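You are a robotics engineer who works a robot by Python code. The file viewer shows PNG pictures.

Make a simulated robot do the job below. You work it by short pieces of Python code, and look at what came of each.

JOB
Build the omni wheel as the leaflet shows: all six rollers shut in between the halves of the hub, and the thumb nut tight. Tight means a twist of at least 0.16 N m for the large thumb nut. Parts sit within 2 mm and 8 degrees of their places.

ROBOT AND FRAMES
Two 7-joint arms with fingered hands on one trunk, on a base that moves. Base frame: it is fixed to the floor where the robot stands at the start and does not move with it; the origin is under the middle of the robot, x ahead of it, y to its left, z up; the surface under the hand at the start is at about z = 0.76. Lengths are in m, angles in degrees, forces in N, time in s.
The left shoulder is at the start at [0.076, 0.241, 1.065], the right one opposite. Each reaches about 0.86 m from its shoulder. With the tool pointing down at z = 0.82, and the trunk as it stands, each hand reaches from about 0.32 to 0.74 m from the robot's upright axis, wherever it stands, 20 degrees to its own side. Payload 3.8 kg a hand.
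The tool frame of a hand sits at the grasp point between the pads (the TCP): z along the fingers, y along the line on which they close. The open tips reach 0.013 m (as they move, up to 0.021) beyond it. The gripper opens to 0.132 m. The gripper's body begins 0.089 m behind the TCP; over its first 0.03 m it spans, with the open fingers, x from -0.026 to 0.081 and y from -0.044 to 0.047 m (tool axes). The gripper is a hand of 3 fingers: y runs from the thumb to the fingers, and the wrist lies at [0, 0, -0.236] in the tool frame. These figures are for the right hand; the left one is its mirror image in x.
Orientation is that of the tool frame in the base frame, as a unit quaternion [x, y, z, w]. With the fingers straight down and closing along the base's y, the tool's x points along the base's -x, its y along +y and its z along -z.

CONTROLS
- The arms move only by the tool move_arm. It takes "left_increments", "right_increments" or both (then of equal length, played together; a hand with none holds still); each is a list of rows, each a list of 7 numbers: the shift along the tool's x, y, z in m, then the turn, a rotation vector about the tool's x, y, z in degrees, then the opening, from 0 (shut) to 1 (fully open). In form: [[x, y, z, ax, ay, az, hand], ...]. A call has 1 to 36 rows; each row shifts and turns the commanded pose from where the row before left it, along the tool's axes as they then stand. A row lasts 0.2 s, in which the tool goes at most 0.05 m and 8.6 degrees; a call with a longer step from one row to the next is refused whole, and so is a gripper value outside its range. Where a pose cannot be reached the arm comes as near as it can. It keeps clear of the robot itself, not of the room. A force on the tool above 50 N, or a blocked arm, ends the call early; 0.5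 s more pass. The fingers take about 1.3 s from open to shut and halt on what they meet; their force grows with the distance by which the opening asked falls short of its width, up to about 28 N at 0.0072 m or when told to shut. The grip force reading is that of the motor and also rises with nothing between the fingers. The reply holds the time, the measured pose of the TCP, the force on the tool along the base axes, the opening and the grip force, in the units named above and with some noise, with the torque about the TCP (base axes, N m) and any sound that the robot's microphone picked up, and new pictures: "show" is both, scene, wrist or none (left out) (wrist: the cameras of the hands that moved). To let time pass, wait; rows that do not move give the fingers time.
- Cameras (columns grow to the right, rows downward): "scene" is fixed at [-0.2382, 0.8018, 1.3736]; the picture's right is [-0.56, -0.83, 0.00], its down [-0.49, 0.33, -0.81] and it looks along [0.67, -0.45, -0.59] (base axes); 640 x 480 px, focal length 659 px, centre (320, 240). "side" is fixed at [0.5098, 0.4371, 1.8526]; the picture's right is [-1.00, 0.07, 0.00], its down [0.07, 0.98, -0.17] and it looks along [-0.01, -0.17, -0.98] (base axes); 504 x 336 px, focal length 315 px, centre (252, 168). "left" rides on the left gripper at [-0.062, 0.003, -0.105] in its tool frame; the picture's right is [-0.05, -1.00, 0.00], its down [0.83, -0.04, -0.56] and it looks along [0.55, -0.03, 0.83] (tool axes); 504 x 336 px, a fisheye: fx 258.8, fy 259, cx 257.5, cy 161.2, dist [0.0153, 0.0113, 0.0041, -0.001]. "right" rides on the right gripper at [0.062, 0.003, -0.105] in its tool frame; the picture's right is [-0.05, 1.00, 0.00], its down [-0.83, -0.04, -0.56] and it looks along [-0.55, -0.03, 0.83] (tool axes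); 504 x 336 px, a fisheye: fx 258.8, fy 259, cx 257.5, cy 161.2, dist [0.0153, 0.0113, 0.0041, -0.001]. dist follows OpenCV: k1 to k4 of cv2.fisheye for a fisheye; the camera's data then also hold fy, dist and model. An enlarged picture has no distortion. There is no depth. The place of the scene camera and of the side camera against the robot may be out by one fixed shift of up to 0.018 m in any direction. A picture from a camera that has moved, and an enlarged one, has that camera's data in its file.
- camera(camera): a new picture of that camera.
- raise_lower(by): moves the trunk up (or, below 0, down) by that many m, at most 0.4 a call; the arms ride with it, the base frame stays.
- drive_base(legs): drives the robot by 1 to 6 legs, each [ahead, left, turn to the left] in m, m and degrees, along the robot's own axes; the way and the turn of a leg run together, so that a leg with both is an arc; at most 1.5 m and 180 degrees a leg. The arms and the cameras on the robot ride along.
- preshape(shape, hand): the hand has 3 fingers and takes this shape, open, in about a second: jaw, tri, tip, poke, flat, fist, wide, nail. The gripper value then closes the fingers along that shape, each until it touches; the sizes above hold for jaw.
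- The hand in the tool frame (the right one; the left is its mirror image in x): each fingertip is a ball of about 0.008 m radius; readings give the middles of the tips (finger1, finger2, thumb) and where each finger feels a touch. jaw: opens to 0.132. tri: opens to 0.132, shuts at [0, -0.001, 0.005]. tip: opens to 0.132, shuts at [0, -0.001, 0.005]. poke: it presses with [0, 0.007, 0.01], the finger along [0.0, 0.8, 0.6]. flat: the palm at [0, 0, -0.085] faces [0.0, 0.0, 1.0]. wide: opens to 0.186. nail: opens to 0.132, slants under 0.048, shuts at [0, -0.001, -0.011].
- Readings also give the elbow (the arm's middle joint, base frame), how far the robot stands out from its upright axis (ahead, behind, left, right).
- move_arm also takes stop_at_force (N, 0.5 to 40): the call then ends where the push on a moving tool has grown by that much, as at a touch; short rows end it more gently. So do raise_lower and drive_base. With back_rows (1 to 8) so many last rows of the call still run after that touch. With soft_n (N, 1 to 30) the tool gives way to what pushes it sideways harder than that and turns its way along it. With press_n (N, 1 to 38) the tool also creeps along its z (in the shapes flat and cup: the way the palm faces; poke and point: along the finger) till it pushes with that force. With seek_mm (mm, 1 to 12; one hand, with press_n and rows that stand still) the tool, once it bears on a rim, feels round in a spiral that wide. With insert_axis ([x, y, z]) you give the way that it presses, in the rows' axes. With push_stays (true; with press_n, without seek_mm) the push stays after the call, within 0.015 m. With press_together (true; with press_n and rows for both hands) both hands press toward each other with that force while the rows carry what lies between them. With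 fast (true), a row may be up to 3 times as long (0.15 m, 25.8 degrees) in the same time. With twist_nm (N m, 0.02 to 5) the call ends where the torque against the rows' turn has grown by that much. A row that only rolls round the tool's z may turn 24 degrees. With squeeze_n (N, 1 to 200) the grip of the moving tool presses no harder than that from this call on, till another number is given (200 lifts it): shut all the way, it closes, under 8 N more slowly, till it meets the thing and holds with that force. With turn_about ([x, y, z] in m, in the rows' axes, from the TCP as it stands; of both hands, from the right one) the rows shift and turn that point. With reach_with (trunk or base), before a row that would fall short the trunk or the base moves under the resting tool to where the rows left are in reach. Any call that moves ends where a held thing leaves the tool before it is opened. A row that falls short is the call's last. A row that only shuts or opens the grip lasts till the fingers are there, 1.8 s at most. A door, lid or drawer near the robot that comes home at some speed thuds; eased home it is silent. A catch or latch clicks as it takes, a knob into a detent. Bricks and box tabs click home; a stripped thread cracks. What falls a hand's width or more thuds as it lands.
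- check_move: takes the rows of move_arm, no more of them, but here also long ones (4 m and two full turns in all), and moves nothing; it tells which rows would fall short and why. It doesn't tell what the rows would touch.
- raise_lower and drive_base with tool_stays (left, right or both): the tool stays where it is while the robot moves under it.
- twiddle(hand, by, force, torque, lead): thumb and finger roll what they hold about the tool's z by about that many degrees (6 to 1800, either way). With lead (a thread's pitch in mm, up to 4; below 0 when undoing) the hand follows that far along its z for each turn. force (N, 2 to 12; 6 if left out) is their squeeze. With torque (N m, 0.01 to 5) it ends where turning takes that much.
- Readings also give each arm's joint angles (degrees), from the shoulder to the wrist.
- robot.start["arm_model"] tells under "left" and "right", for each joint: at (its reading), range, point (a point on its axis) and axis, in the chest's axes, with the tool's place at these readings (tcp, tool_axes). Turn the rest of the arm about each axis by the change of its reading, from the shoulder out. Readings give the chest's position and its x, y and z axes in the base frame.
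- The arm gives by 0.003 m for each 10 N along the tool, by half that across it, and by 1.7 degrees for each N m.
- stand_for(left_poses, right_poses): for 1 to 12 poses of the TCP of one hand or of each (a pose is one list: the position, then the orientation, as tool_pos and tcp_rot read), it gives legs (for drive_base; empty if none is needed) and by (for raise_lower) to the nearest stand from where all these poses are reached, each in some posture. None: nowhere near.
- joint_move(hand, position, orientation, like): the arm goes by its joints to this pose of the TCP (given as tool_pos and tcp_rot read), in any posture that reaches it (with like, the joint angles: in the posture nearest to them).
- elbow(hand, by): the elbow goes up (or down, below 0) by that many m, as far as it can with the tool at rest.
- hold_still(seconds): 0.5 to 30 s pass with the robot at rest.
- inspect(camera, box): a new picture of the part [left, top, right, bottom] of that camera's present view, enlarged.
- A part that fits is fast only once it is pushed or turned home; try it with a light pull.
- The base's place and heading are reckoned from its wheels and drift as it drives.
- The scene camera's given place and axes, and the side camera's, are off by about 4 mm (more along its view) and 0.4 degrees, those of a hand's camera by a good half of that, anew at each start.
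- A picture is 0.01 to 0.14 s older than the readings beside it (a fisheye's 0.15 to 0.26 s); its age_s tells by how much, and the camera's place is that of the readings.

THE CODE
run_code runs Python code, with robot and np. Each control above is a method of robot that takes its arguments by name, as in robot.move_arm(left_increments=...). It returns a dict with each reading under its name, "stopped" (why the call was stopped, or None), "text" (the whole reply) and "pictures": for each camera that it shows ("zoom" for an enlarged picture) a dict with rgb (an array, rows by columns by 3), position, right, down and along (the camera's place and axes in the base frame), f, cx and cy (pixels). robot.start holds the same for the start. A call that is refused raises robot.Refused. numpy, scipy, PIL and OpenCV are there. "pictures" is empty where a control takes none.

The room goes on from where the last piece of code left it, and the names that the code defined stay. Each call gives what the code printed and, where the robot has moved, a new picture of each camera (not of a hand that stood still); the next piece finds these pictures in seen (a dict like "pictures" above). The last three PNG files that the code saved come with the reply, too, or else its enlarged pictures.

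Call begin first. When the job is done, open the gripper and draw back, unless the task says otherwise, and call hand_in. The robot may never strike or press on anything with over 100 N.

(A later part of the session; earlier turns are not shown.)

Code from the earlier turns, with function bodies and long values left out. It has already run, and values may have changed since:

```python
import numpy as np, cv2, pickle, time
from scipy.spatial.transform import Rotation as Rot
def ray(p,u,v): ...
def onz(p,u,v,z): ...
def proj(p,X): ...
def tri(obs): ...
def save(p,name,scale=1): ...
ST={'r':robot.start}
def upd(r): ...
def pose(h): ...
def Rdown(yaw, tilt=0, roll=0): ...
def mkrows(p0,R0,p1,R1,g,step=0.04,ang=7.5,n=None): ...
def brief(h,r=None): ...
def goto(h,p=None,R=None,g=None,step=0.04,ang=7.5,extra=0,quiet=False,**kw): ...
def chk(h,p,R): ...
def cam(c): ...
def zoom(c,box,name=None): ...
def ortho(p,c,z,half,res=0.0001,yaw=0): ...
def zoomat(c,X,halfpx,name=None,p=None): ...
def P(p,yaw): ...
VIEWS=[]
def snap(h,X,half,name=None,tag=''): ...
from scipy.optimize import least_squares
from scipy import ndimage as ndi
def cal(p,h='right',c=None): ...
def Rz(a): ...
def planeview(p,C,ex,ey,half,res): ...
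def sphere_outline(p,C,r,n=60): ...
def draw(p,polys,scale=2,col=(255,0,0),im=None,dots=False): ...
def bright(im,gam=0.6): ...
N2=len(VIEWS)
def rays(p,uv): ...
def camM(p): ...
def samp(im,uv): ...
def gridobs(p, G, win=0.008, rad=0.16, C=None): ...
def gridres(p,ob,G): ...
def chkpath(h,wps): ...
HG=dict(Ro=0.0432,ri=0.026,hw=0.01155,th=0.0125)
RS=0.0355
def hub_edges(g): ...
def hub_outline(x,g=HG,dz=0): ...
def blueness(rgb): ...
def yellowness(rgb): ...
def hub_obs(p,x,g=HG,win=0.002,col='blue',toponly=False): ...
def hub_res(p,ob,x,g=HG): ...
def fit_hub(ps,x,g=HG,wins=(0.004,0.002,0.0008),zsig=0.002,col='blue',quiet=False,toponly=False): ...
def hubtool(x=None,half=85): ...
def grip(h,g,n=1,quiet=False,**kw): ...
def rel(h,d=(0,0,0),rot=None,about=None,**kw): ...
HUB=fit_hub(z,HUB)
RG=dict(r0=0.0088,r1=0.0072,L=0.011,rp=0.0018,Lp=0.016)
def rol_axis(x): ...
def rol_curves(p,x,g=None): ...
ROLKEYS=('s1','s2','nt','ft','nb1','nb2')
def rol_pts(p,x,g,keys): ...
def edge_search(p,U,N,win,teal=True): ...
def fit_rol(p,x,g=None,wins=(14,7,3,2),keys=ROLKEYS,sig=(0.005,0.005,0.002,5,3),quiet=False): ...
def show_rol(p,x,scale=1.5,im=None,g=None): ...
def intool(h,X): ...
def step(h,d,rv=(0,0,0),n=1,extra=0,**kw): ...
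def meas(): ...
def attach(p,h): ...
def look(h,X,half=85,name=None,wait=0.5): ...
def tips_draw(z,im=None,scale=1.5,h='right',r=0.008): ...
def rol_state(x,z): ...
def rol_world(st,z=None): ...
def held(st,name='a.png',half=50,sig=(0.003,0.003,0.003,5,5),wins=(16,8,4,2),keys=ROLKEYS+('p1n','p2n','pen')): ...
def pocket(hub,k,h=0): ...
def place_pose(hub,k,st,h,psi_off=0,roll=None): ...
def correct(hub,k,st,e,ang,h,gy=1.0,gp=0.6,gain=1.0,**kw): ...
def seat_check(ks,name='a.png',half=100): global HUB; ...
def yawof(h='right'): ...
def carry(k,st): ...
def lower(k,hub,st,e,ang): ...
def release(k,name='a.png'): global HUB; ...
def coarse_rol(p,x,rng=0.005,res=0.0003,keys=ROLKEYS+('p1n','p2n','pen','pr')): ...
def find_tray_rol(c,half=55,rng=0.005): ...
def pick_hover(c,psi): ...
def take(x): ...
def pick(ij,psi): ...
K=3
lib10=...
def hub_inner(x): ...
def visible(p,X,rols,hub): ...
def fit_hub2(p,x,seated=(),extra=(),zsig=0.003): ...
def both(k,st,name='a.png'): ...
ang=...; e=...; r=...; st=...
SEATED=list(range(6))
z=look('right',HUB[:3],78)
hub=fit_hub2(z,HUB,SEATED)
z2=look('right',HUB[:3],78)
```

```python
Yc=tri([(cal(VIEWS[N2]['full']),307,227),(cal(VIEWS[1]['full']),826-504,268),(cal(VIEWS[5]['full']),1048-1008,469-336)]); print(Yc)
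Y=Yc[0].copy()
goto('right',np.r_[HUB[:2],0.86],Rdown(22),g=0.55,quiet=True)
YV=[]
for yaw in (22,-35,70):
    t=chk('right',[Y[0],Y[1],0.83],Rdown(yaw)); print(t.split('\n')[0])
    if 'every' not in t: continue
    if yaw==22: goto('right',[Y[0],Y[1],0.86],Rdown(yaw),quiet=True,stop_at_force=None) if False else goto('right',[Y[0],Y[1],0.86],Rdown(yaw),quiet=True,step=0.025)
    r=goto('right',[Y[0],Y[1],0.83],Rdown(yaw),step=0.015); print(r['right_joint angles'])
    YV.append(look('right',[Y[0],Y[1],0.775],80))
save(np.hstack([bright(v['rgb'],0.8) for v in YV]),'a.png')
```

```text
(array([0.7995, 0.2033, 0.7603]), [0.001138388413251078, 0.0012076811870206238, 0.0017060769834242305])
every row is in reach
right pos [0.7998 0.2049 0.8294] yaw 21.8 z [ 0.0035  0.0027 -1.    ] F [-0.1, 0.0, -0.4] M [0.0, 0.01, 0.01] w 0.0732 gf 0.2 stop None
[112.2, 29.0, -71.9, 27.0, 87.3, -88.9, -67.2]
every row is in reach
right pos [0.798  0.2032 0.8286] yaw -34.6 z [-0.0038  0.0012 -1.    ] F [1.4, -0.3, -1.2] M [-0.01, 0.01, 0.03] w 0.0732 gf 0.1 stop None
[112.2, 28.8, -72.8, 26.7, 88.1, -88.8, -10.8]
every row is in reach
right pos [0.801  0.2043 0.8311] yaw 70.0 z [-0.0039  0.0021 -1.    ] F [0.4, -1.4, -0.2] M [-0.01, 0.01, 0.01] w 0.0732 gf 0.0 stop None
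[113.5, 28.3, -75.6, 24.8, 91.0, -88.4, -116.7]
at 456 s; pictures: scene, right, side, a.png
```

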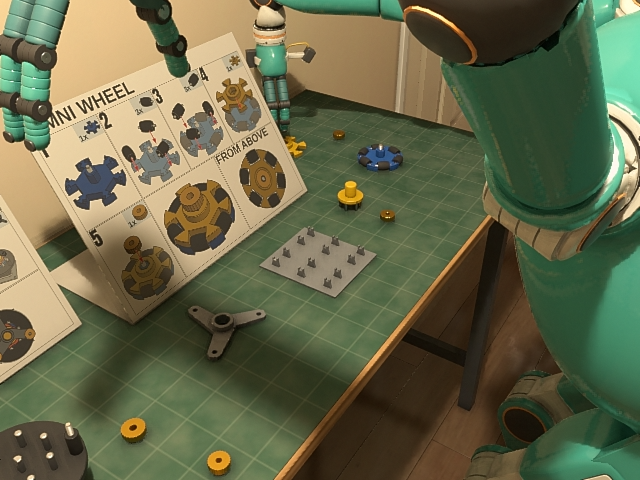

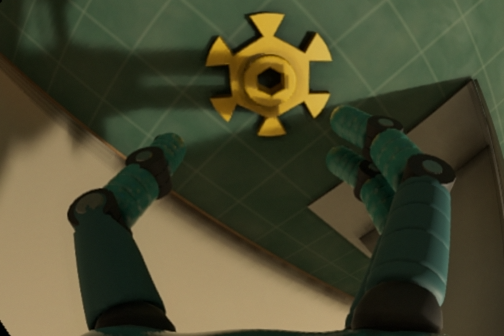

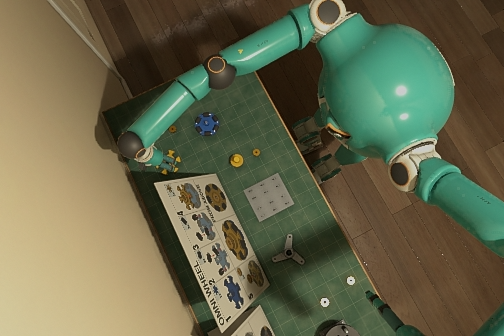

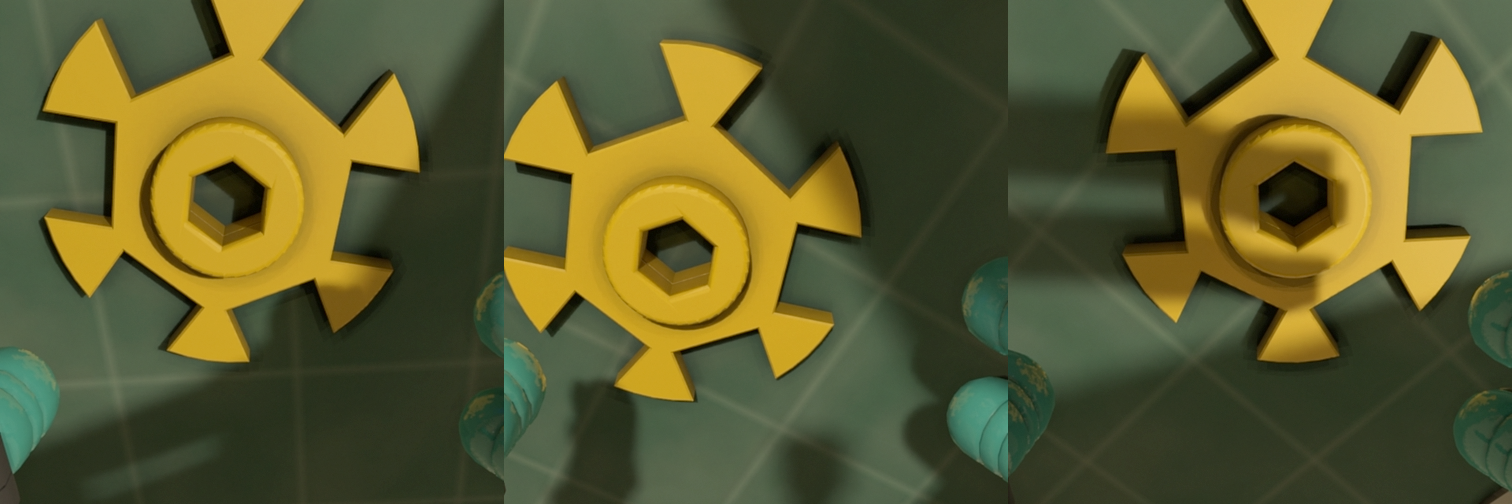

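```python
c,e_=tri([(YV[0],228,197),(YV[1],676-504,250),(YV[2],1296-1008,196)]); print('boss top',c,e_)
c2,e_=tri([(YV[0],166,351),(YV[2],1468-1008,237)]); print(c2,e_)
YG=dict(HG,th=0.007)
best=None
for ya in range(0,60,6):
    x=np.r_[c[:2],0.768,ya]; n=sum(len(hub_obs(v,x,YG,0.002,'yellow')) for v in YV)
    if best is None or n>best[0]: best=(n,x)
print(best)
xs=[fit_hub(v,best[1],YG,col='yellow') for v in YV]
obs=[hub_obs(v,x,YG,0.0015,'yellow') for v,x in zip(YV,xs)]
def res(y):
    g=dict(Ro=y[0],ri=y[1],hw=y[2],th=y[3])
    return np.r_[np.concatenate([hub_res(v,ob,y[4+4*j:8+4*j],g) for j,(v,ob) in enumerate(zip(YV,obs))])*1e4,(y[0]-0.04303)/0.00002]
s=least_squares(res,np.r_[0.043,0.026,0.0118,0.007,np.concatenate(xs)],loss='soft_l1',x_scale=np.r_[[1e-3]*4,[1e-3,1e-3,1e-3,1]*3]); print(s.x[:4]*1000); xs=s.x[4:].reshape(3,4); print(xs,np.median(abs(s.fun)))
YG=dict(Ro=s.x[0],ri=s.x[1],hw=s.x[2],th=s.x[3])
def circ(c,r,n=60): t=np.linspace(0,2*np.pi,n); return np.array(c)+np.c_[r*np.cos(t),r*np.sin(t),0*t]
def hexa(c,af,ya): t=np.radians(ya+30+60*np.arange(7)); r=af/np.sqrt(3); return np.array(c)+np.c_[r*np.cos(t),r*np.sin(t),0*t]
ims=[draw(dict(v,rgb=bright(v['rgb'],0.8)),[hub_outline(x,YG),circ(x[:3]+[0,0,0.008],0.015),hexa(x[:3]+[0,0,0.008],0.0166,x[3])],1.5) for v,x in zip(YV[:2],xs)]
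save(np.hstack(ims),'a.png')
zoomat('scene',Y+[0,0,0.01],45,'b.png');
```

```text
boss top [0.7855 0.1913 0.7715] [0.0008351685153394813, 0.000454138462938632, 0.0005049015967654477]
[0.7692 0.18   0.8704] [0.007361966314777291, 0.007361966314777205]
(237, array([ 0.7855,  0.1913,  0.768 , 42.    ]))
hub fit [ 0.7857  0.1922  0.7704 40.1833] n 71 mad mm 0.102
hub fit [ 0.7853  0.1915  0.7697 40.3466] n 109 mad mm 0.053
hub fit [ 0.7861  0.1913  0.7696 40.2444] n 59 mad mm 0.069
[43.0293 25.953  11.5924  7.1134]
[[ 0.7856  0.1921  0.7706 40.1187]
 [ 0.7853  0.1915  0.7699 40.2104]
 [ 0.7861  0.1911  0.77   40.2875]] 0.34109332554174526
at 456 s; pictures: a.png, b.png
```

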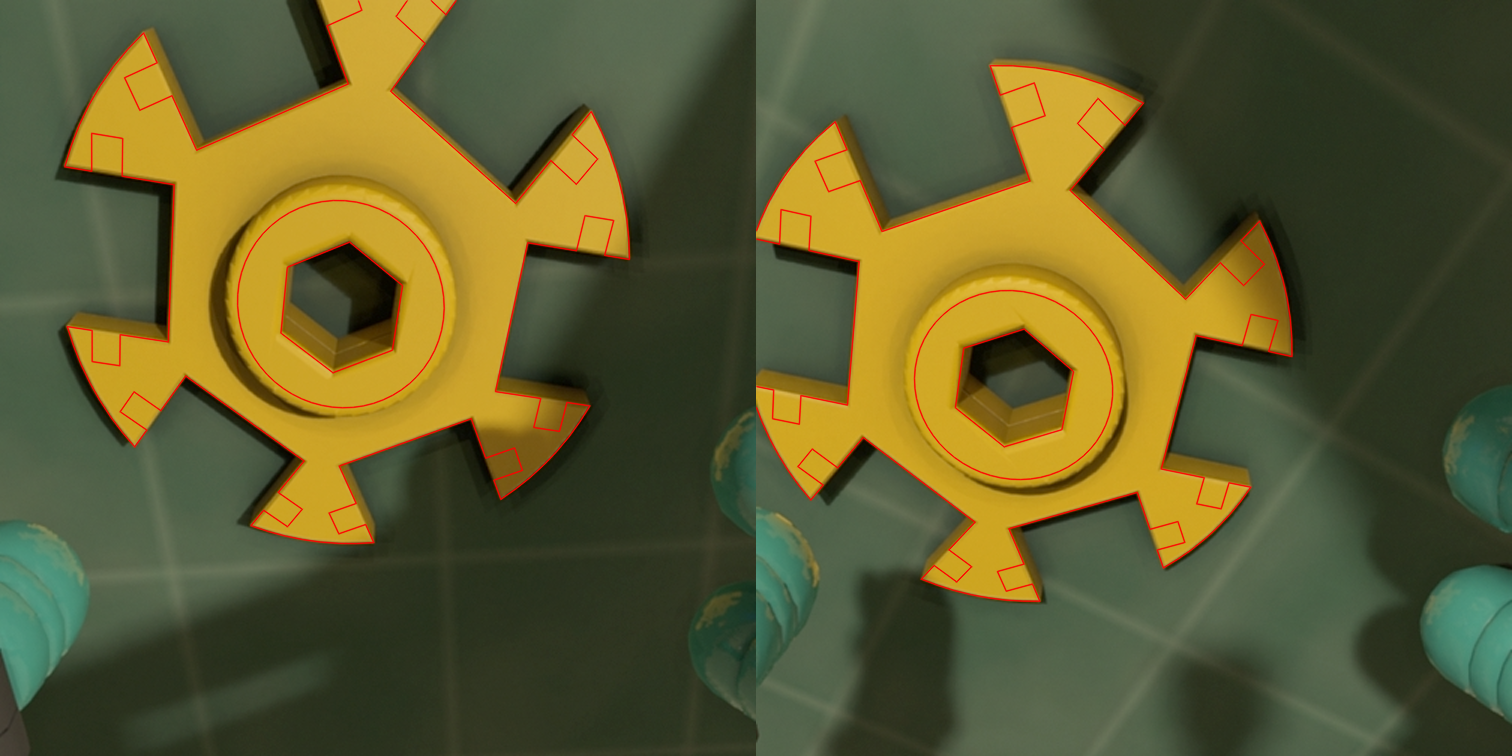

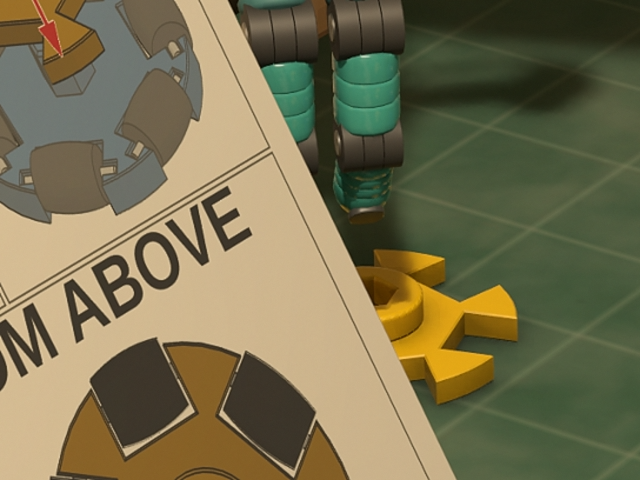

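```python
YX=xs.mean(0); YT=np.array([0,0.0012,0.0132])
Rg=Rdown(YX[3]-30)
print(chk('right',YX[:3]-Rg.apply(YT),Rg))
goto('right',YX[:3]+[0,0,0.04],Rg,g=0.285,step=0.015,quiet=True)
for h_ in (0.012,0.002,0.0015):
    z=look('right',YX[:3],95); x=fit_hub(z,YX,YG,col='yellow',zsig=0.003)
    print('err',np.round((intool('right',x[:3])-YT)*1000,2))
    r=goto('right',x[:3]-Rg.apply(YT)+[0,0,h_],Rg,step=0.005,stop_at_force=3,quiet=True)
z=look('right',YX[:3],95); x=fit_hub(z,YX,YG,col='yellow',zsig=0.003); print('err',np.round((intool('right',x[:3])-YT)*1000,2),ST['r']['right_joint angles'],ST['r']['right_fingertips'])
save(draw(dict(z,rgb=bright(z['rgb'],0.8)),[hub_outline(x,YG)],1.5),'a.png')
```

```text
every row is in reach
right fingertips at the last pose, as now bent (base frame): [[0.766, 0.231, 0.778], [0.79, 0.235, 0.778], [0.794, 0.144, 0.78]]
hub fit [ 0.7855  0.1916  0.7709 40.2267] n 60 mad mm 0.037
err [ 0.86 -1.34 26.85]
hub fit [ 0.785   0.1909  0.7689 40.0997] n 75 mad mm 0.039
err [-0.99  1.17 11.75]
hub fit [ 0.7848  0.1908  0.7688 40.1672] n 68 mad mm 0.026
err [-0.15 -0.8   2.36]
hub fit [ 0.7857  0.1907  0.77   40.193 ] n 75 mad mm 0.033
err [0.21 0.43 1.21] [106.7, 35.0, -74.3, 41.2, 88.2, -84.5, -48.6] [[0.0122, 0.0256, 0.0048], [-0.012, 0.0271, 0.0047], [0.0007, -0.0279, 0.0045]]
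at 463 s; pictures: scene, right, side, a.png
```

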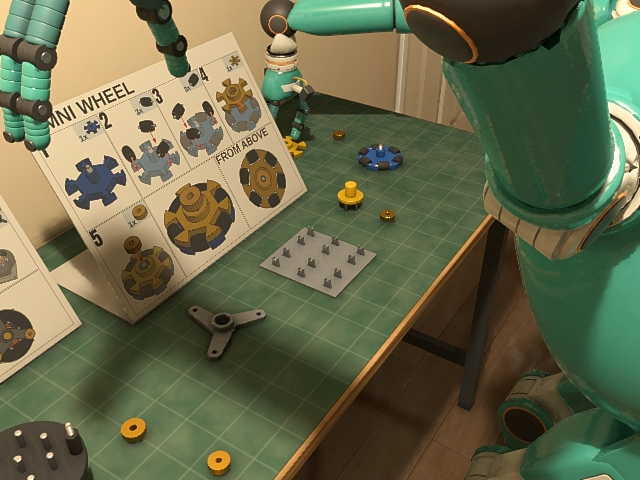

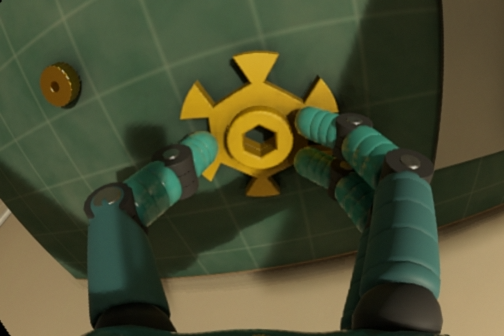

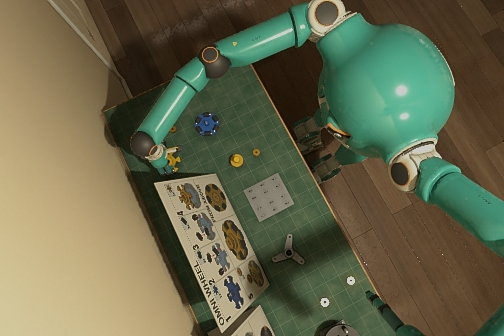

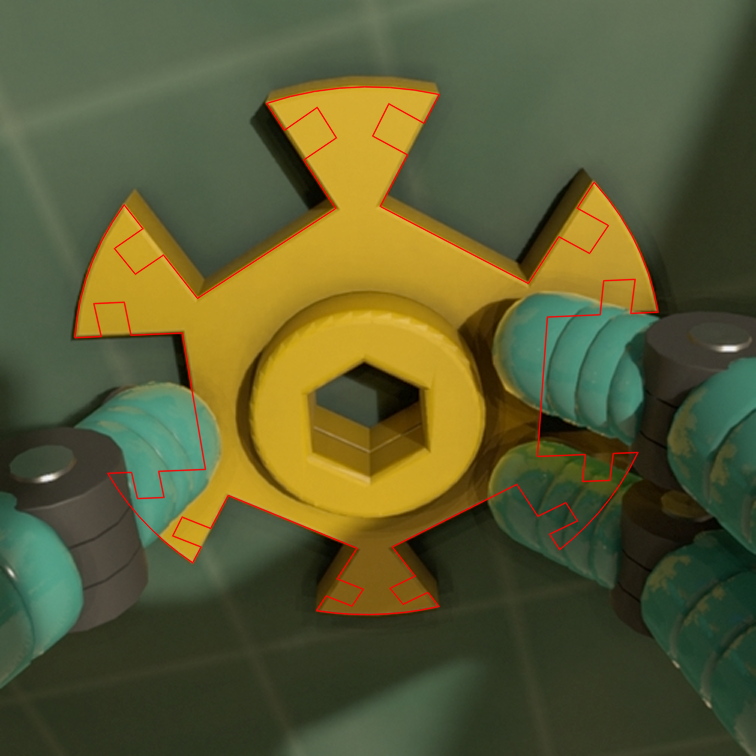

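```python
r=rel('right',[0,0,-0.0025],step=0.0008,stop_at_force=2.0); r=upd(robot.hold_still(seconds=0.6)); print(r['right_mean force'],r.get('right_touch'))
z=look('right',YX[:3],95,wait=0); x=fit_hub(z,YX,YG,col='yellow',zsig=0.003); print('in tool',np.round(intool('right',x[:3])*1000,2))
r=grip('right',0.0,2,squeeze_n=7)
r=rel('right',[0,0,0.008],step=0.002,stop_at_force=5); print(r.get('right_touch'))
z=look('right',YX[:3],95); x=fit_hub(z,YX+[0,0,0.007,0],YG,col='yellow',zsig=0.01); print('in tool',np.round(intool('right',x[:3])*1000,2))
save(draw(dict(z,rgb=bright(z['rgb'],0.8)),[hub_outline(x,YG)],1.5),'a.png')
zoomat('scene',Y+[0,0,0.01],45,'b.png');
```

```text
right pos [0.7861 0.1901 0.7822] yaw 10.2 z [ 0.002   0.0002 -1.    ] F [-0.4, 0.2, 0.1] M [0.02, 0.0, -0.01] w 0.0392 gf 0.0 stop None
[-0.27, 0.12, 0.49] [None, [-0.0119, 0.026, 0.0136], None]
hub fit [ 0.7856  0.1912  0.7697 40.1508] n 72 mad mm 0.028
in tool [ 0.29  1.2  12.57]
right pos [0.786  0.1903 0.7827] yaw 10.2 z [ 0.002   0.0002 -1.    ] F [0.2, 1.2, 2.7] M [0.04, -0.04, -0.02] w 0.0253 gf 5.2 stop None
  tips [[0.0132, 0.0202, 0.0054], [-0.0124, 0.0199, 0.005], [0.0004, -0.0218, 0.0036]] {'right_touch': [[0.0085, 0.0155, 0.0083], [-0.0086, 0.0145, 0.0082], [-0.0002, -0.0172, 0.0081]]}
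STOPPED stopped in row 4 (right hand): the held thing left the tool; the commanded pose is now the measured one
right pos [0.7845 0.1896 0.7891] yaw 10.2 z [ 0.002   0.0002 -1.    ] F [0.1, 0.1, 0.3] M [-0.03, 0.02, 0.01] w 0.0148 gf 6.8 stop stopped in row 4 (right hand): the held thing left the tool; the commanded pose is now the measured one
None
hub fit [ 0.7838  0.1888  0.7699 39.5083] n 63 mad mm 0.032
in tool [ 0.79 -0.64 19.14]
at 469 s; pictures: scene, right, side, a.png, b.png
```

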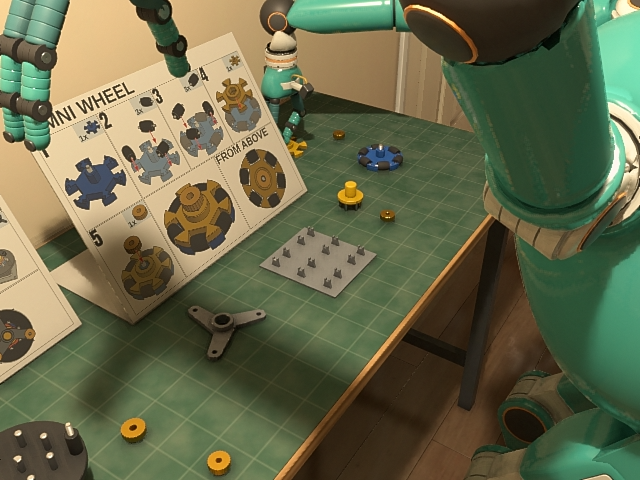

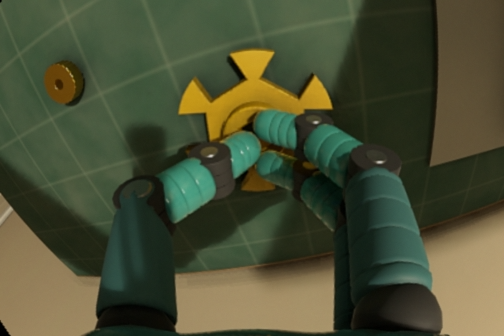

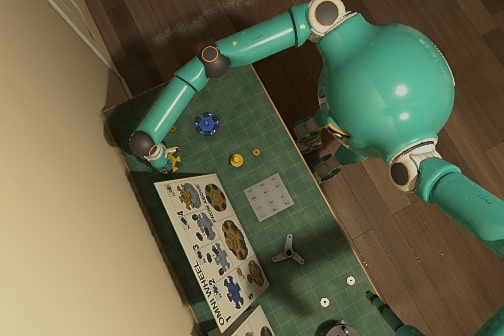

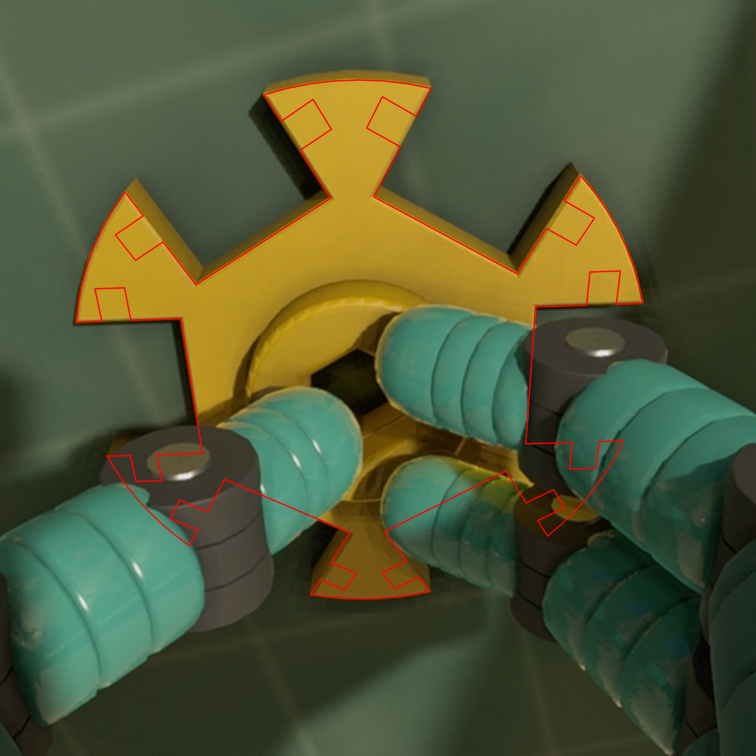

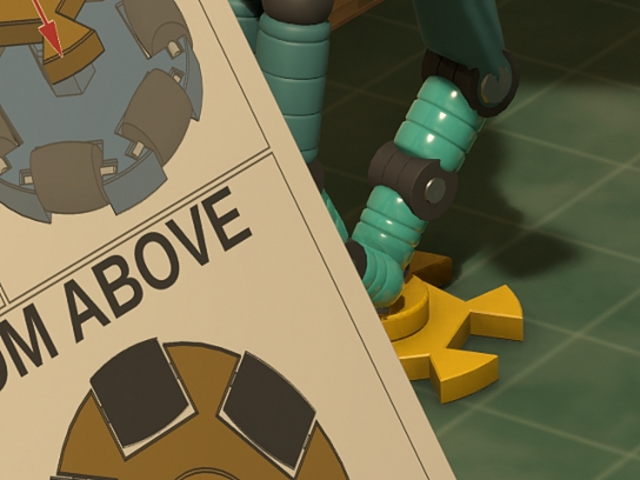

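```python
YX=np.r_[x[:2],0.7699,x[3]]
rel('right',[0,0,0.008],quiet=True)
rel('right',[0,0,0.02],g=0.75,quiet=True,extra=4)
Rg=Rdown(YX[3]); YT=np.array([0,0.0006,0.0045])
print(chk('right',YX[:3]-Rg.apply(YT),Rg))
goto('right',YX[:3]+[0,0,0.035],Rg,quiet=True)
for h_ in (0.012,0.003):
    z=look('right',YX[:3],100); x=fit_hub(z,YX,YG,col='yellow',zsig=0.003)
    print('err',np.round((intool('right',x[:3])-YT)*1000,2))
    r=goto('right',x[:3]-Rg.apply(YT)+[0,0,h_],Rg,step=0.005,stop_at_force=3,quiet=True)
for it in range(3):
    z=look('right',YX[:3],125); x=fit_hub(z,YX,YG,col='yellow',zsig=0.003); e=intool('right',x[:3])-YT; print('err',np.round(e*1000,2))
    if abs(e[0])<0.0005 and abs(e[1])<0.001: break
    step('right',[e[0]*0.8,e[1]*0.8,0])
print(ST['r']['right_joint angles'],ST['r']['right_fingertips'])
save(tips_draw(z,draw(dict(z,rgb=bright(z['rgb'],0.8)),[hub_outline(x,YG)],1.5)),'a.png')
zoomat('scene',Y+[0,0,0.01],45,'b.png');
```

```text
every row is in reach
right fingertips at the last pose, as now bent (base frame): [[0.739, 0.224, 0.769], [0.758, 0.239, 0.768], [0.822, 0.142, 0.77]]
hub fit [ 0.7851  0.1882  0.7689 39.7306] n 25 mad mm 0.032
err [-1.49  0.48 29.7 ]
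hub fit [ 0.7852  0.1888  0.7687 39.7078] n 34 mad mm 0.015
err [ 0.24 -0.34 13.21]
hub fit [ 0.7847  0.1891  0.7701 39.7246] n 19 mad mm 0.017
err [ 0.01 -0.1   2.25]
[105.3, 34.5, -71.9, 40.9, 85.9, -84.7, -78.1] [[0.0122, 0.0579, 0.0044], [-0.0125, 0.0577, 0.006], [-0.0001, -0.0582, 0.0039]]
at 475 s; pictures: scene, right, side, a.png, b.png
```

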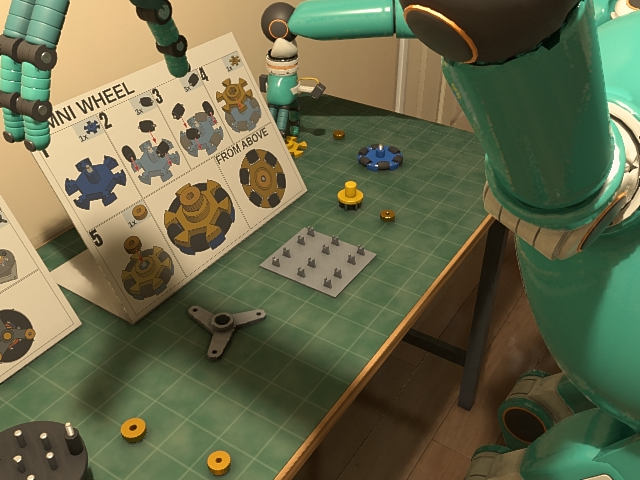

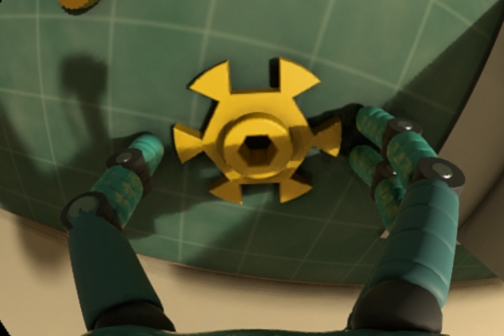

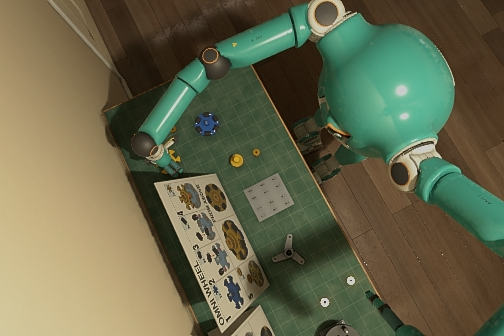

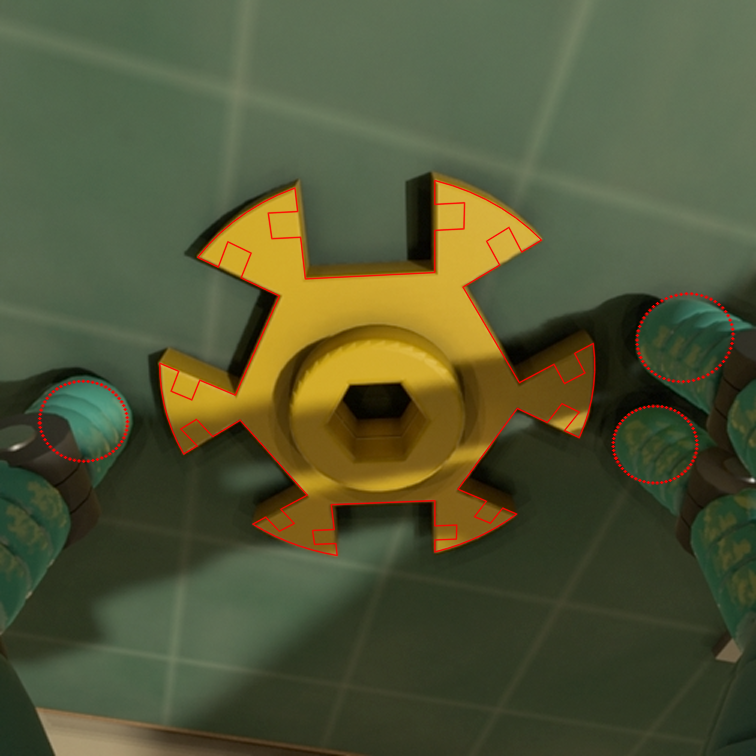

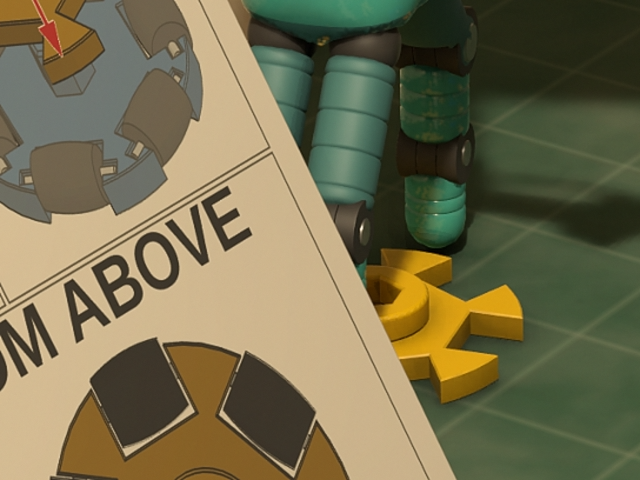

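```python
grip('right',0.70,2,quiet=True)
r=rel('right',[0,0,-0.005],step=0.001,stop_at_force=3.0); r=upd(robot.hold_still(seconds=0.6)); print(r['right_mean force'],r.get('right_touch'))
z=look('right',YX[:3],110,wait=0); x=fit_hub(z,YX,YG,col='yellow',zsig=0.003); print('in tool',np.round(intool('right',x[:3])*1000,2))
r=grip('right',0.0,2,squeeze_n=4.5)
z=look('right',YX[:3],110); x=fit_hub(z,YX,YG,col='yellow',zsig=0.003); print('in tool',np.round(intool('right',x[:3])*1000,2),ST['r']['right_mean force'])
save(tips_draw(z,draw(dict(z,rgb=bright(z['rgb'],0.8)),[hub_outline(x,YG)],1.5)),'a.png')
```

```text
STOPPED stopped in row 5 (right hand): the force on the tool changed by as much as was asked; the commanded pose now lies on the row's line, as far along as the tool got
right pos [0.7867 0.1879 0.7734] yaw 39.6 z [-0.0026  0.0012 -1.    ] F [0.1, -0.6, -0.2] M [0.05, 0.01, 0.03] w 0.0923 gf 0.1 stop stopped in row 5 (right hand): the force on the tool changed by as much as was asked; the commanded pose now lies on the row's line, as far along as the tool got
[-0.05, 0.19, 1.04] None
hub fit [ 0.7862  0.1884  0.7688 39.5393] n 37 mad mm 0.040
in tool [0.18 0.72 4.56]
right pos [0.7868 0.1879 0.7735] yaw 39.6 z [-0.0007  0.0019 -1.    ] F [0.0, 0.0, 0.9] M [0.01, 0.03, 0.01] w 0.0812 gf 4.9 stop None
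  tips [[0.0117, 0.0482, 0.0051], [-0.0113, 0.0481, 0.0057], [0.0, -0.051, 0.004]] {'right_touch': [[0.01, 0.0443, 0.0088], [-0.0098, 0.0426, 0.0074], [-0.0003, -0.0435, 0.007]]}
hub fit [ 0.7871  0.188   0.7677 40.1951] n 38 mad mm 0.078
in tool [-0.3  -0.22  5.86] [-0.3, 0.01, 0.63]
at 480 s; pictures: scene, right, side, a.png
```

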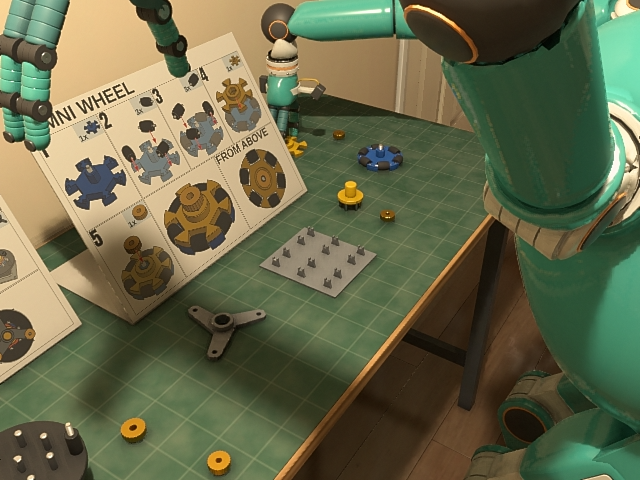

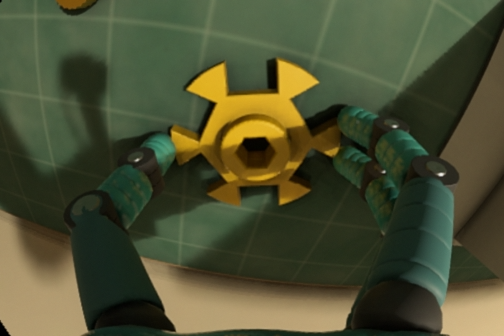

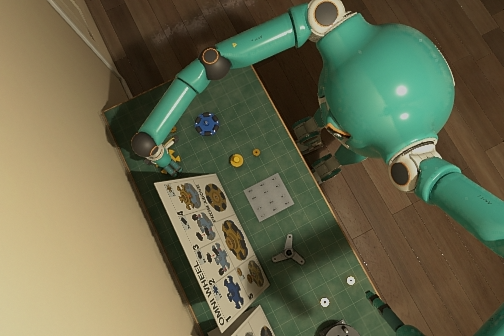

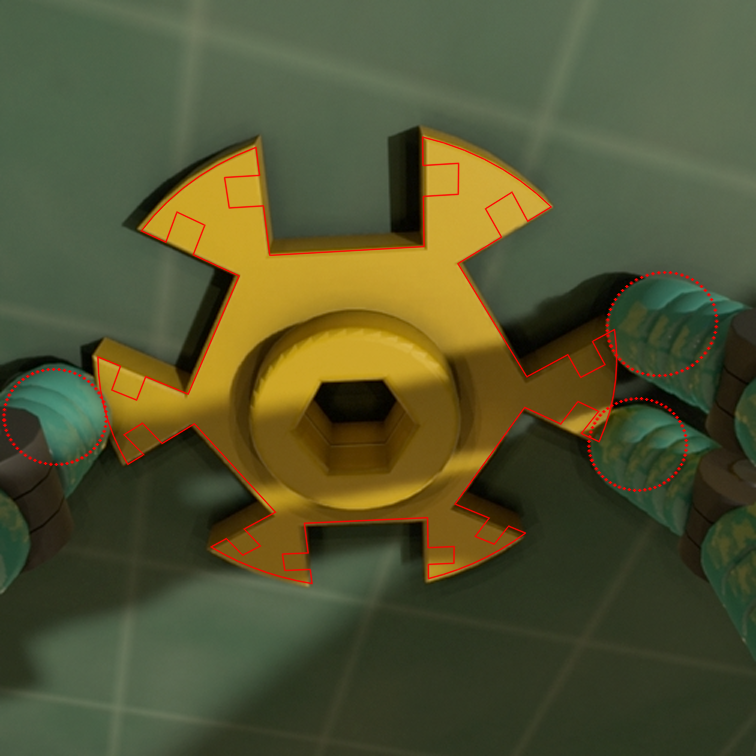

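```python
r=rel('right',[0,0,0.005],step=0.001); print(r.get('right_touch'))
z=look('right',YX[:3],110); x=fit_hub(z,YX+[0,0,0.003,0],YG,col='yellow',zsig=0.01); print('in tool',np.round(intool('right',x[:3])*1000,2),ST['r']['right_mean force'],ST['r'].get('right_touch'),ST['r']['right_width'])
save(tips_draw(z,draw(dict(z,rgb=bright(z['rgb'],0.8)),[hub_outline(x,YG)],1.5)),'a.png')
zoomat('scene',Y+[0,0,0.01],45,'b.png');
```

```text
right pos [0.7877 0.1878 0.78  ] yaw 39.6 z [-0.0007  0.0019 -1.    ] F [-0.6, -0.5, -0.4] M [0.0, -0.03, 0.01] w 0.0805 gf 4.6 stop None
[[0.0098, 0.0409, 0.0071], [-0.0101, 0.0418, 0.0071], [0.0005, -0.0436, 0.0076]]
hub fit [ 0.788   0.1877  0.7743 40.1686] n 33 mad mm 0.069
in tool [-0.18 -0.39  5.58] [0.26, -0.04, -0.55] [[0.0104, 0.0408, 0.0064], [-0.0096, 0.0418, 0.0072], [-0.0007, -0.044, 0.0071]] 0.0805
at 482 s; pictures: scene, right, side, a.png, b.png
```

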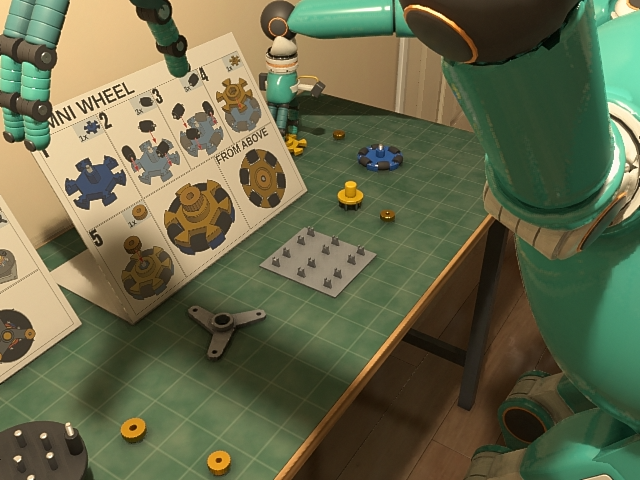

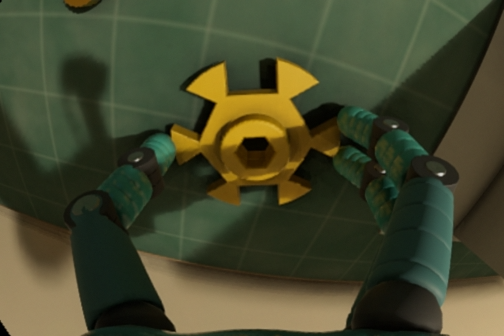

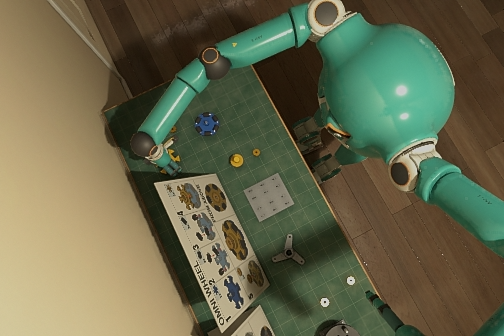

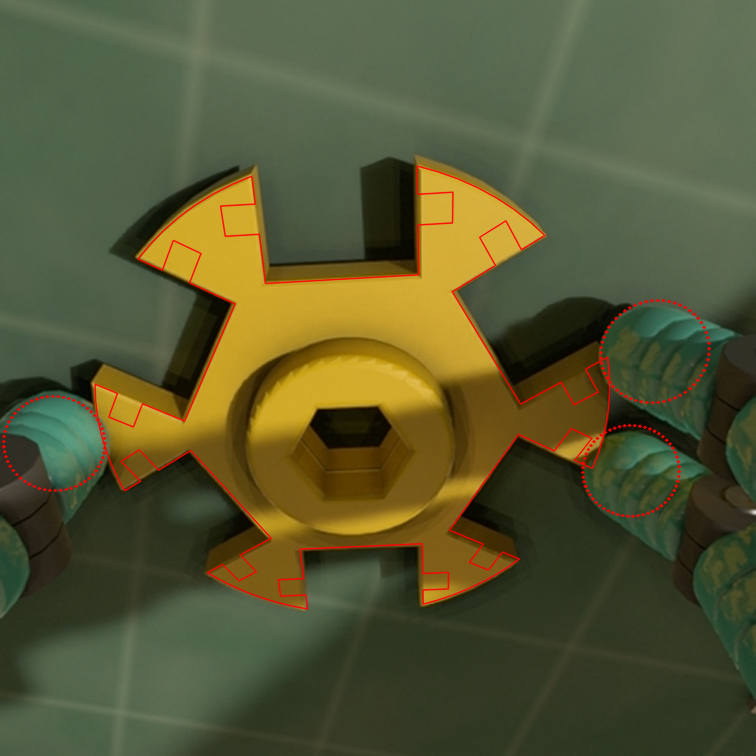

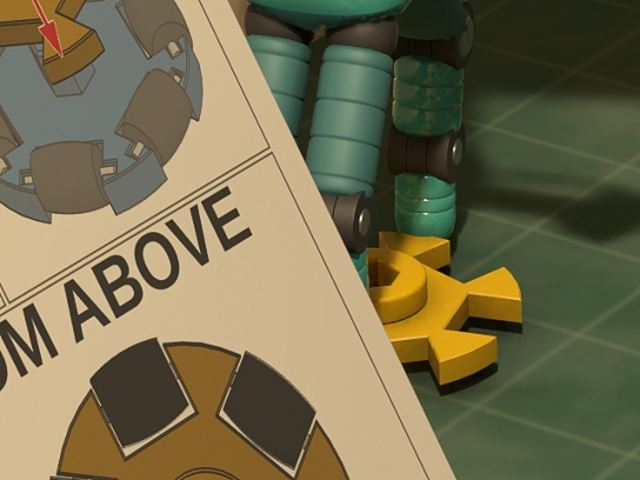

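```python
lib11=r'''
def yR(x): return Rot.from_rotvec(np.radians([x[4],x[5],0])).as_matrix()@Rz(x[3])
def y_edges(g):
    Ro,ri,hw=g['Ro'],g['ri'],g['hw']; P=[];N=[]; ro=np.sqrt(Ro**2-hw**2); a0=np.arcsin(hw/Ro)
    for k in range(6):
        R=Rz(60*k); p=[];n=[]
        for f in np.linspace(-0.75,0.75,9): p.append([ri,f*hw,0]); n.append([1,0,0])
        for sg in (-1,1):
            for f in np.linspace(0.2,0.85,7): p.append([ri+f*(ro-ri),sg*hw,0]); n.append([0,-sg,0])
        for f in np.linspace(0.1,0.9,9):
            a=a0+f*(np.pi/3-2*a0); p.append([Ro*np.cos(a),Ro*np.sin(a),0]); n.append([np.cos(a),np.sin(a),0])
        P.append(np.array(p)@R.T); N.append(np.array(n)@R.T)
    return np.vstack(P),np.vstack(N)
def y_outline(x,dz=0):
    g=YG; Ro,ri,hw=g['Ro'],g['ri'],g['hw']; ro=np.sqrt(Ro**2-hw**2); a0=np.arcsin(hw/Ro); pts=[]
    for k in range(6):
        p=[[ro,-hw],[ri,-hw],[ri,hw]]+[[Ro*np.cos(a),Ro*np.sin(a)] for a in np.linspace(a0,np.pi/3-a0,8)]
        pts.append(np.c_[np.array(p),np.full(len(p),dz)]@Rz(60*k).T)
    return np.vstack(pts)@yR(x).T+x[:3]
def y_obs(p,x,win):
    P,N=y_edges(YG); R=yR(x); Pw=P@R.T+x[:3]; Nw=N@R.T
    v=p['position']-Pw; v/=np.linalg.norm(v,axis=1)[:,None]; cs=(v*Nw).sum(1); front=cs>0
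    P=P-np.outer(front,[0,0,YG['th']]); Pw=P@R.T+x[:3]
    f=p['rgb'].astype(float); H,W=f.shape[:2]; B=ndi.gaussian_filter(yellowness(p['rgb']),0.6)
    t=np.arange(-win-0.0008,win+0.00081,0.00005); out=[]
    for i in range(len(P)):
        if abs(cs[i])<0.03: continue
        uv=proj(p,Pw[i]+t[:,None]*Nw[i])
        if uv.min()<2 or uv[:,0].max()>W-3 or uv[:,1].max()>H-3: continue
        b=samp(B,uv); k=np.argmax(ndi.gaussian_filter1d(b[8:-16]-b[16:-8],2))
        if b[k]<0.42 or b[k+24]>0.28 or b[k]-b[k+24]<0.25: continue
        c=np.stack([samp(f[...,j],uv[k:k+25]) for j in range(3)],1); o=c[-1]
        if o[1]>o[0]*1.45 and o[2]>o[0]*1.1 and o[1]>o[2]: continue
        e=c[2]-c[-3]; w=(c-c[-3])@e/(e@e); j=np.where((w[:-1]>=0.5)&(w[1:]<0.5))[0]
        if len(j)!=1 or np.linalg.norm(e)<20: continue
        j=j[0]; tt=t[k+j]+0.00005*(w[j]-0.5)/(w[j]-w[j+1])
        out.append([*rays(p,proj(p,Pw[i]+tt*Nw[i]))[0],*P[i],*N[i]])
    return np.array(out).reshape(-1,9)
def y_res(p,ob,x):
    R=yR(x); o=R.T@(p['position']-x[:3]); d=ob[:,:3]@camM(p).T@R
    X=o+d*((ob[:,5]-o[2])/d[:,2])[:,None]; return ((X-ob[:,3:6])*ob[:,6:9]).sum(1)
def fit_y(p,x,wins=(0.003,0.0015,0.0007),quiet=False):
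    x=np.array(x,float); x0=x.copy()
    for win in wins:
        ob=y_obs(p,x,win)
        s=least_squares(lambda y:np.r_[y_res(p,ob,y)*1e4,(y[4:]-x0[4:])/2],x,loss='soft_l1',x_scale=[1e-3,1e-3,1e-3,1,1,1]); x=s.x
    if not quiet: print('yellow fit',x,'n',len(ob),'mad %.3f'%(np.median(abs(s.fun))/10))
    return x
def y_state(x,z): return z['tR'].inv().apply(x[:3]-z['tp']), z['tR'].inv()*Rot.from_matrix(yR(x))
def y_world(st):
    p,R=pose('right'); M=(R*st[1]).as_matrix(); n=M[:,2]; rv=np.cross([0,0,1],n); Q=Rot.from_rotvec(rv).as_matrix().T@M
    return np.r_[p+R.apply(st[0]),np.degrees(np.arctan2(Q[1,0],Q[0,0])),np.degrees(rv[:2])]
'''
open('lib11.py','w').write(lib11); exec(lib11)
for v,x_ in zip(YV,xs): fit_y(v,np.r_[x_,0,0])
xy=fit_y(z,np.r_[x,0,0]); sy=y_state(xy,z); print(sy[0]*1000)
upd(robot.hold_still(seconds=4))
z=look('right',xy[:3],100); xy=fit_y(z,y_world(sy)); sy=y_state(xy,z); print(sy[0]*1000,ST['r']['right_width'],ST['r']['right_grip_force'])
save(draw(dict(z,rgb=bright(z['rgb'],0.8)),[y_outline(xy)],1.5),'a.png')
```

```text
yellow fit [ 0.7857  0.1921  0.7707 40.1344  0.1069  0.1175] n 165 mad 0.036
yellow fit [ 0.7853  0.1915  0.7699 40.2465  0.0415 -0.0725] n 174 mad 0.041
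yellow fit [ 0.7862  0.191   0.7702 40.2372  0.1718  0.313 ] n 162 mad 0.046
yellow fit [ 0.788   0.1874  0.775  39.9118  0.362   0.0534] n 165 mad 0.089
[ 0.021  -0.6085  4.9075]
yellow fit [ 0.788   0.1874  0.7749 39.8964  0.3171  0.0138] n 168 mad 0.070
[ 0.0024 -0.611   4.938 ] 0.0805 4.4
at 487 s; pictures: scene, side, a.png
```

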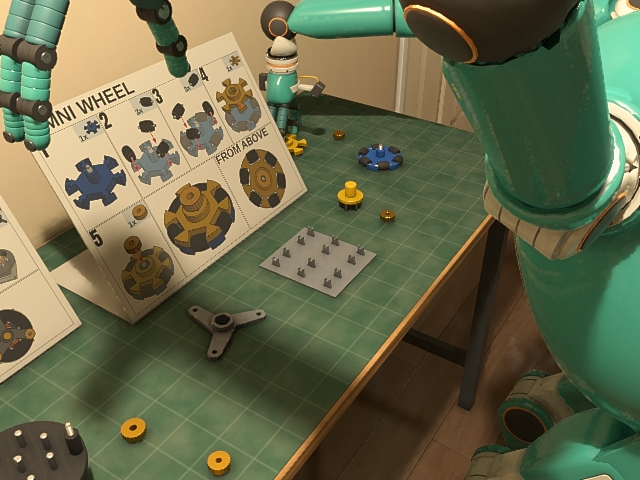

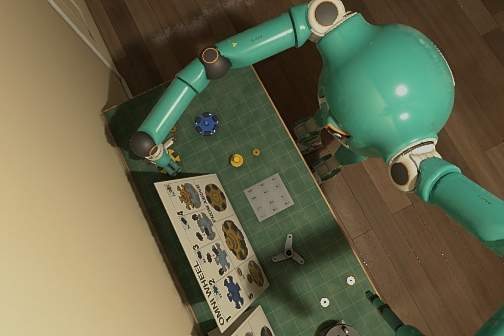

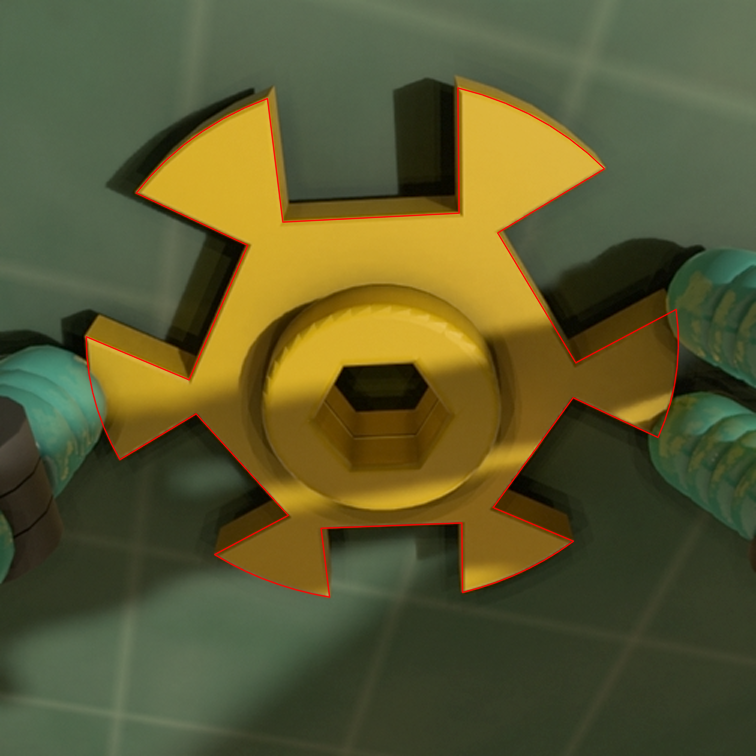

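```python
lib12=r'''
YOCC=[None]
_visible=visible
def visible(p,X,rols,hub):
    vis=_visible(p,X,rols,hub)
    if YOCC[0] is not None:
        im=np.zeros(p['rgb'].shape[:2],np.uint8)
        for dz in (0,-0.002,-0.004,-0.006,-0.008): cv2.fillPoly(im,[np.round(proj(p,y_outline(YOCC[0],dz))).astype(np.int32)],1)
        im=cv2.dilate(im,np.ones((9,9),np.uint8)); U=np.clip(np.round(proj(p,X)).astype(int),0,im.shape[0]-1)
        vis&=im[U[:,1],np.minimum(U[:,0],im.shape[1]-1)]==0
    return vis
def yboth(sy,name='a.png',half=105):
    upd(robot.hold_still(seconds=0.5)); x0=y_world(sy)
    z=look('right',x0[:3]*0.6+0.4*HUB[:3],half,wait=0); xy=fit_y(z,x0,quiet=False); YOCC[0]=xy
    hub=fit_hub2(z,HUB,SEATED,zsig=0.002)
    n=yR(xy)[:,2]; bot=xy[:3]-n*0.008
    e=bot-hub[:3]; dy=(xy[3]-hub[3]+30)%60-30
    print('yellow bottom - blue top mm',np.round(e*1000,2),'yaw %.2f'%dy,'tilt',np.round(xy[4:],2),'F',ST['r'].get('right_mean force'))
    im=draw(dict(z,rgb=bright(z['rgb'],0.7)),[hub_outline(hub)],2); im=draw(z,[y_outline(xy)],2,(255,255,255),im); save(im,name)
    return hub,y_state(xy,z),e,np.array([xy[4],xy[5],dy])
def ycorr(sy,e,ang,h,gain=1.0,ga=1.0,**kw):
    x=y_world(sy); return rel('right',[-e[0]*gain,-e[1]*gain,h-e[2]],rot=-np.array(ang)*ga,about=x[:3]-[0,0,0.008],quiet=True,step=0.003,**kw)
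'''
open('lib12.py','w').write(lib12); exec(lib12)
p,R=pose('right')
goto('right',[p[0]-0.004,p[1]-0.004,0.80],R,step=0.005,quiet=True)
goto('right',[p[0]-0.03,p[1]-0.03,0.828],R,step=0.008,quiet=True)
Rt=Rot.from_matrix(Rz(HUB[3]))*sy[1].inv()
r=goto('right',np.r_[HUB[:2],0.823]-Rt.apply(sy[0]),Rt,step=0.01,ang=2)
hub,sy,e,ang=yboth(sy)
zoomat('scene',HUB[:3]+[0,0,0.02],50,'b.png');
```

```text
right pos [0.6404 0.0618 0.8269] yaw 30.4 z [ 0.001  -0.0039 -1.    ] F [0.3, -0.9, -0.2] M [-0.02, 0.01, -0.02] w 0.0805 gf 4.7 stop None
yellow fit [ 0.6406  0.0611  0.8215 30.5871 -0.1889 -0.0516] n 143 mad 0.064
hub fit2 [ 0.6392  0.0605  0.7739 31.0303] n 37 99 mad 1.08
yellow bottom - blue top mm [ 1.44  0.59 39.61] yaw -0.44 tilt [-0.19 -0.05] F [-0.04, 0.11, -0.42]
at 494 s; pictures: scene, right, side, a.png, b.png
```

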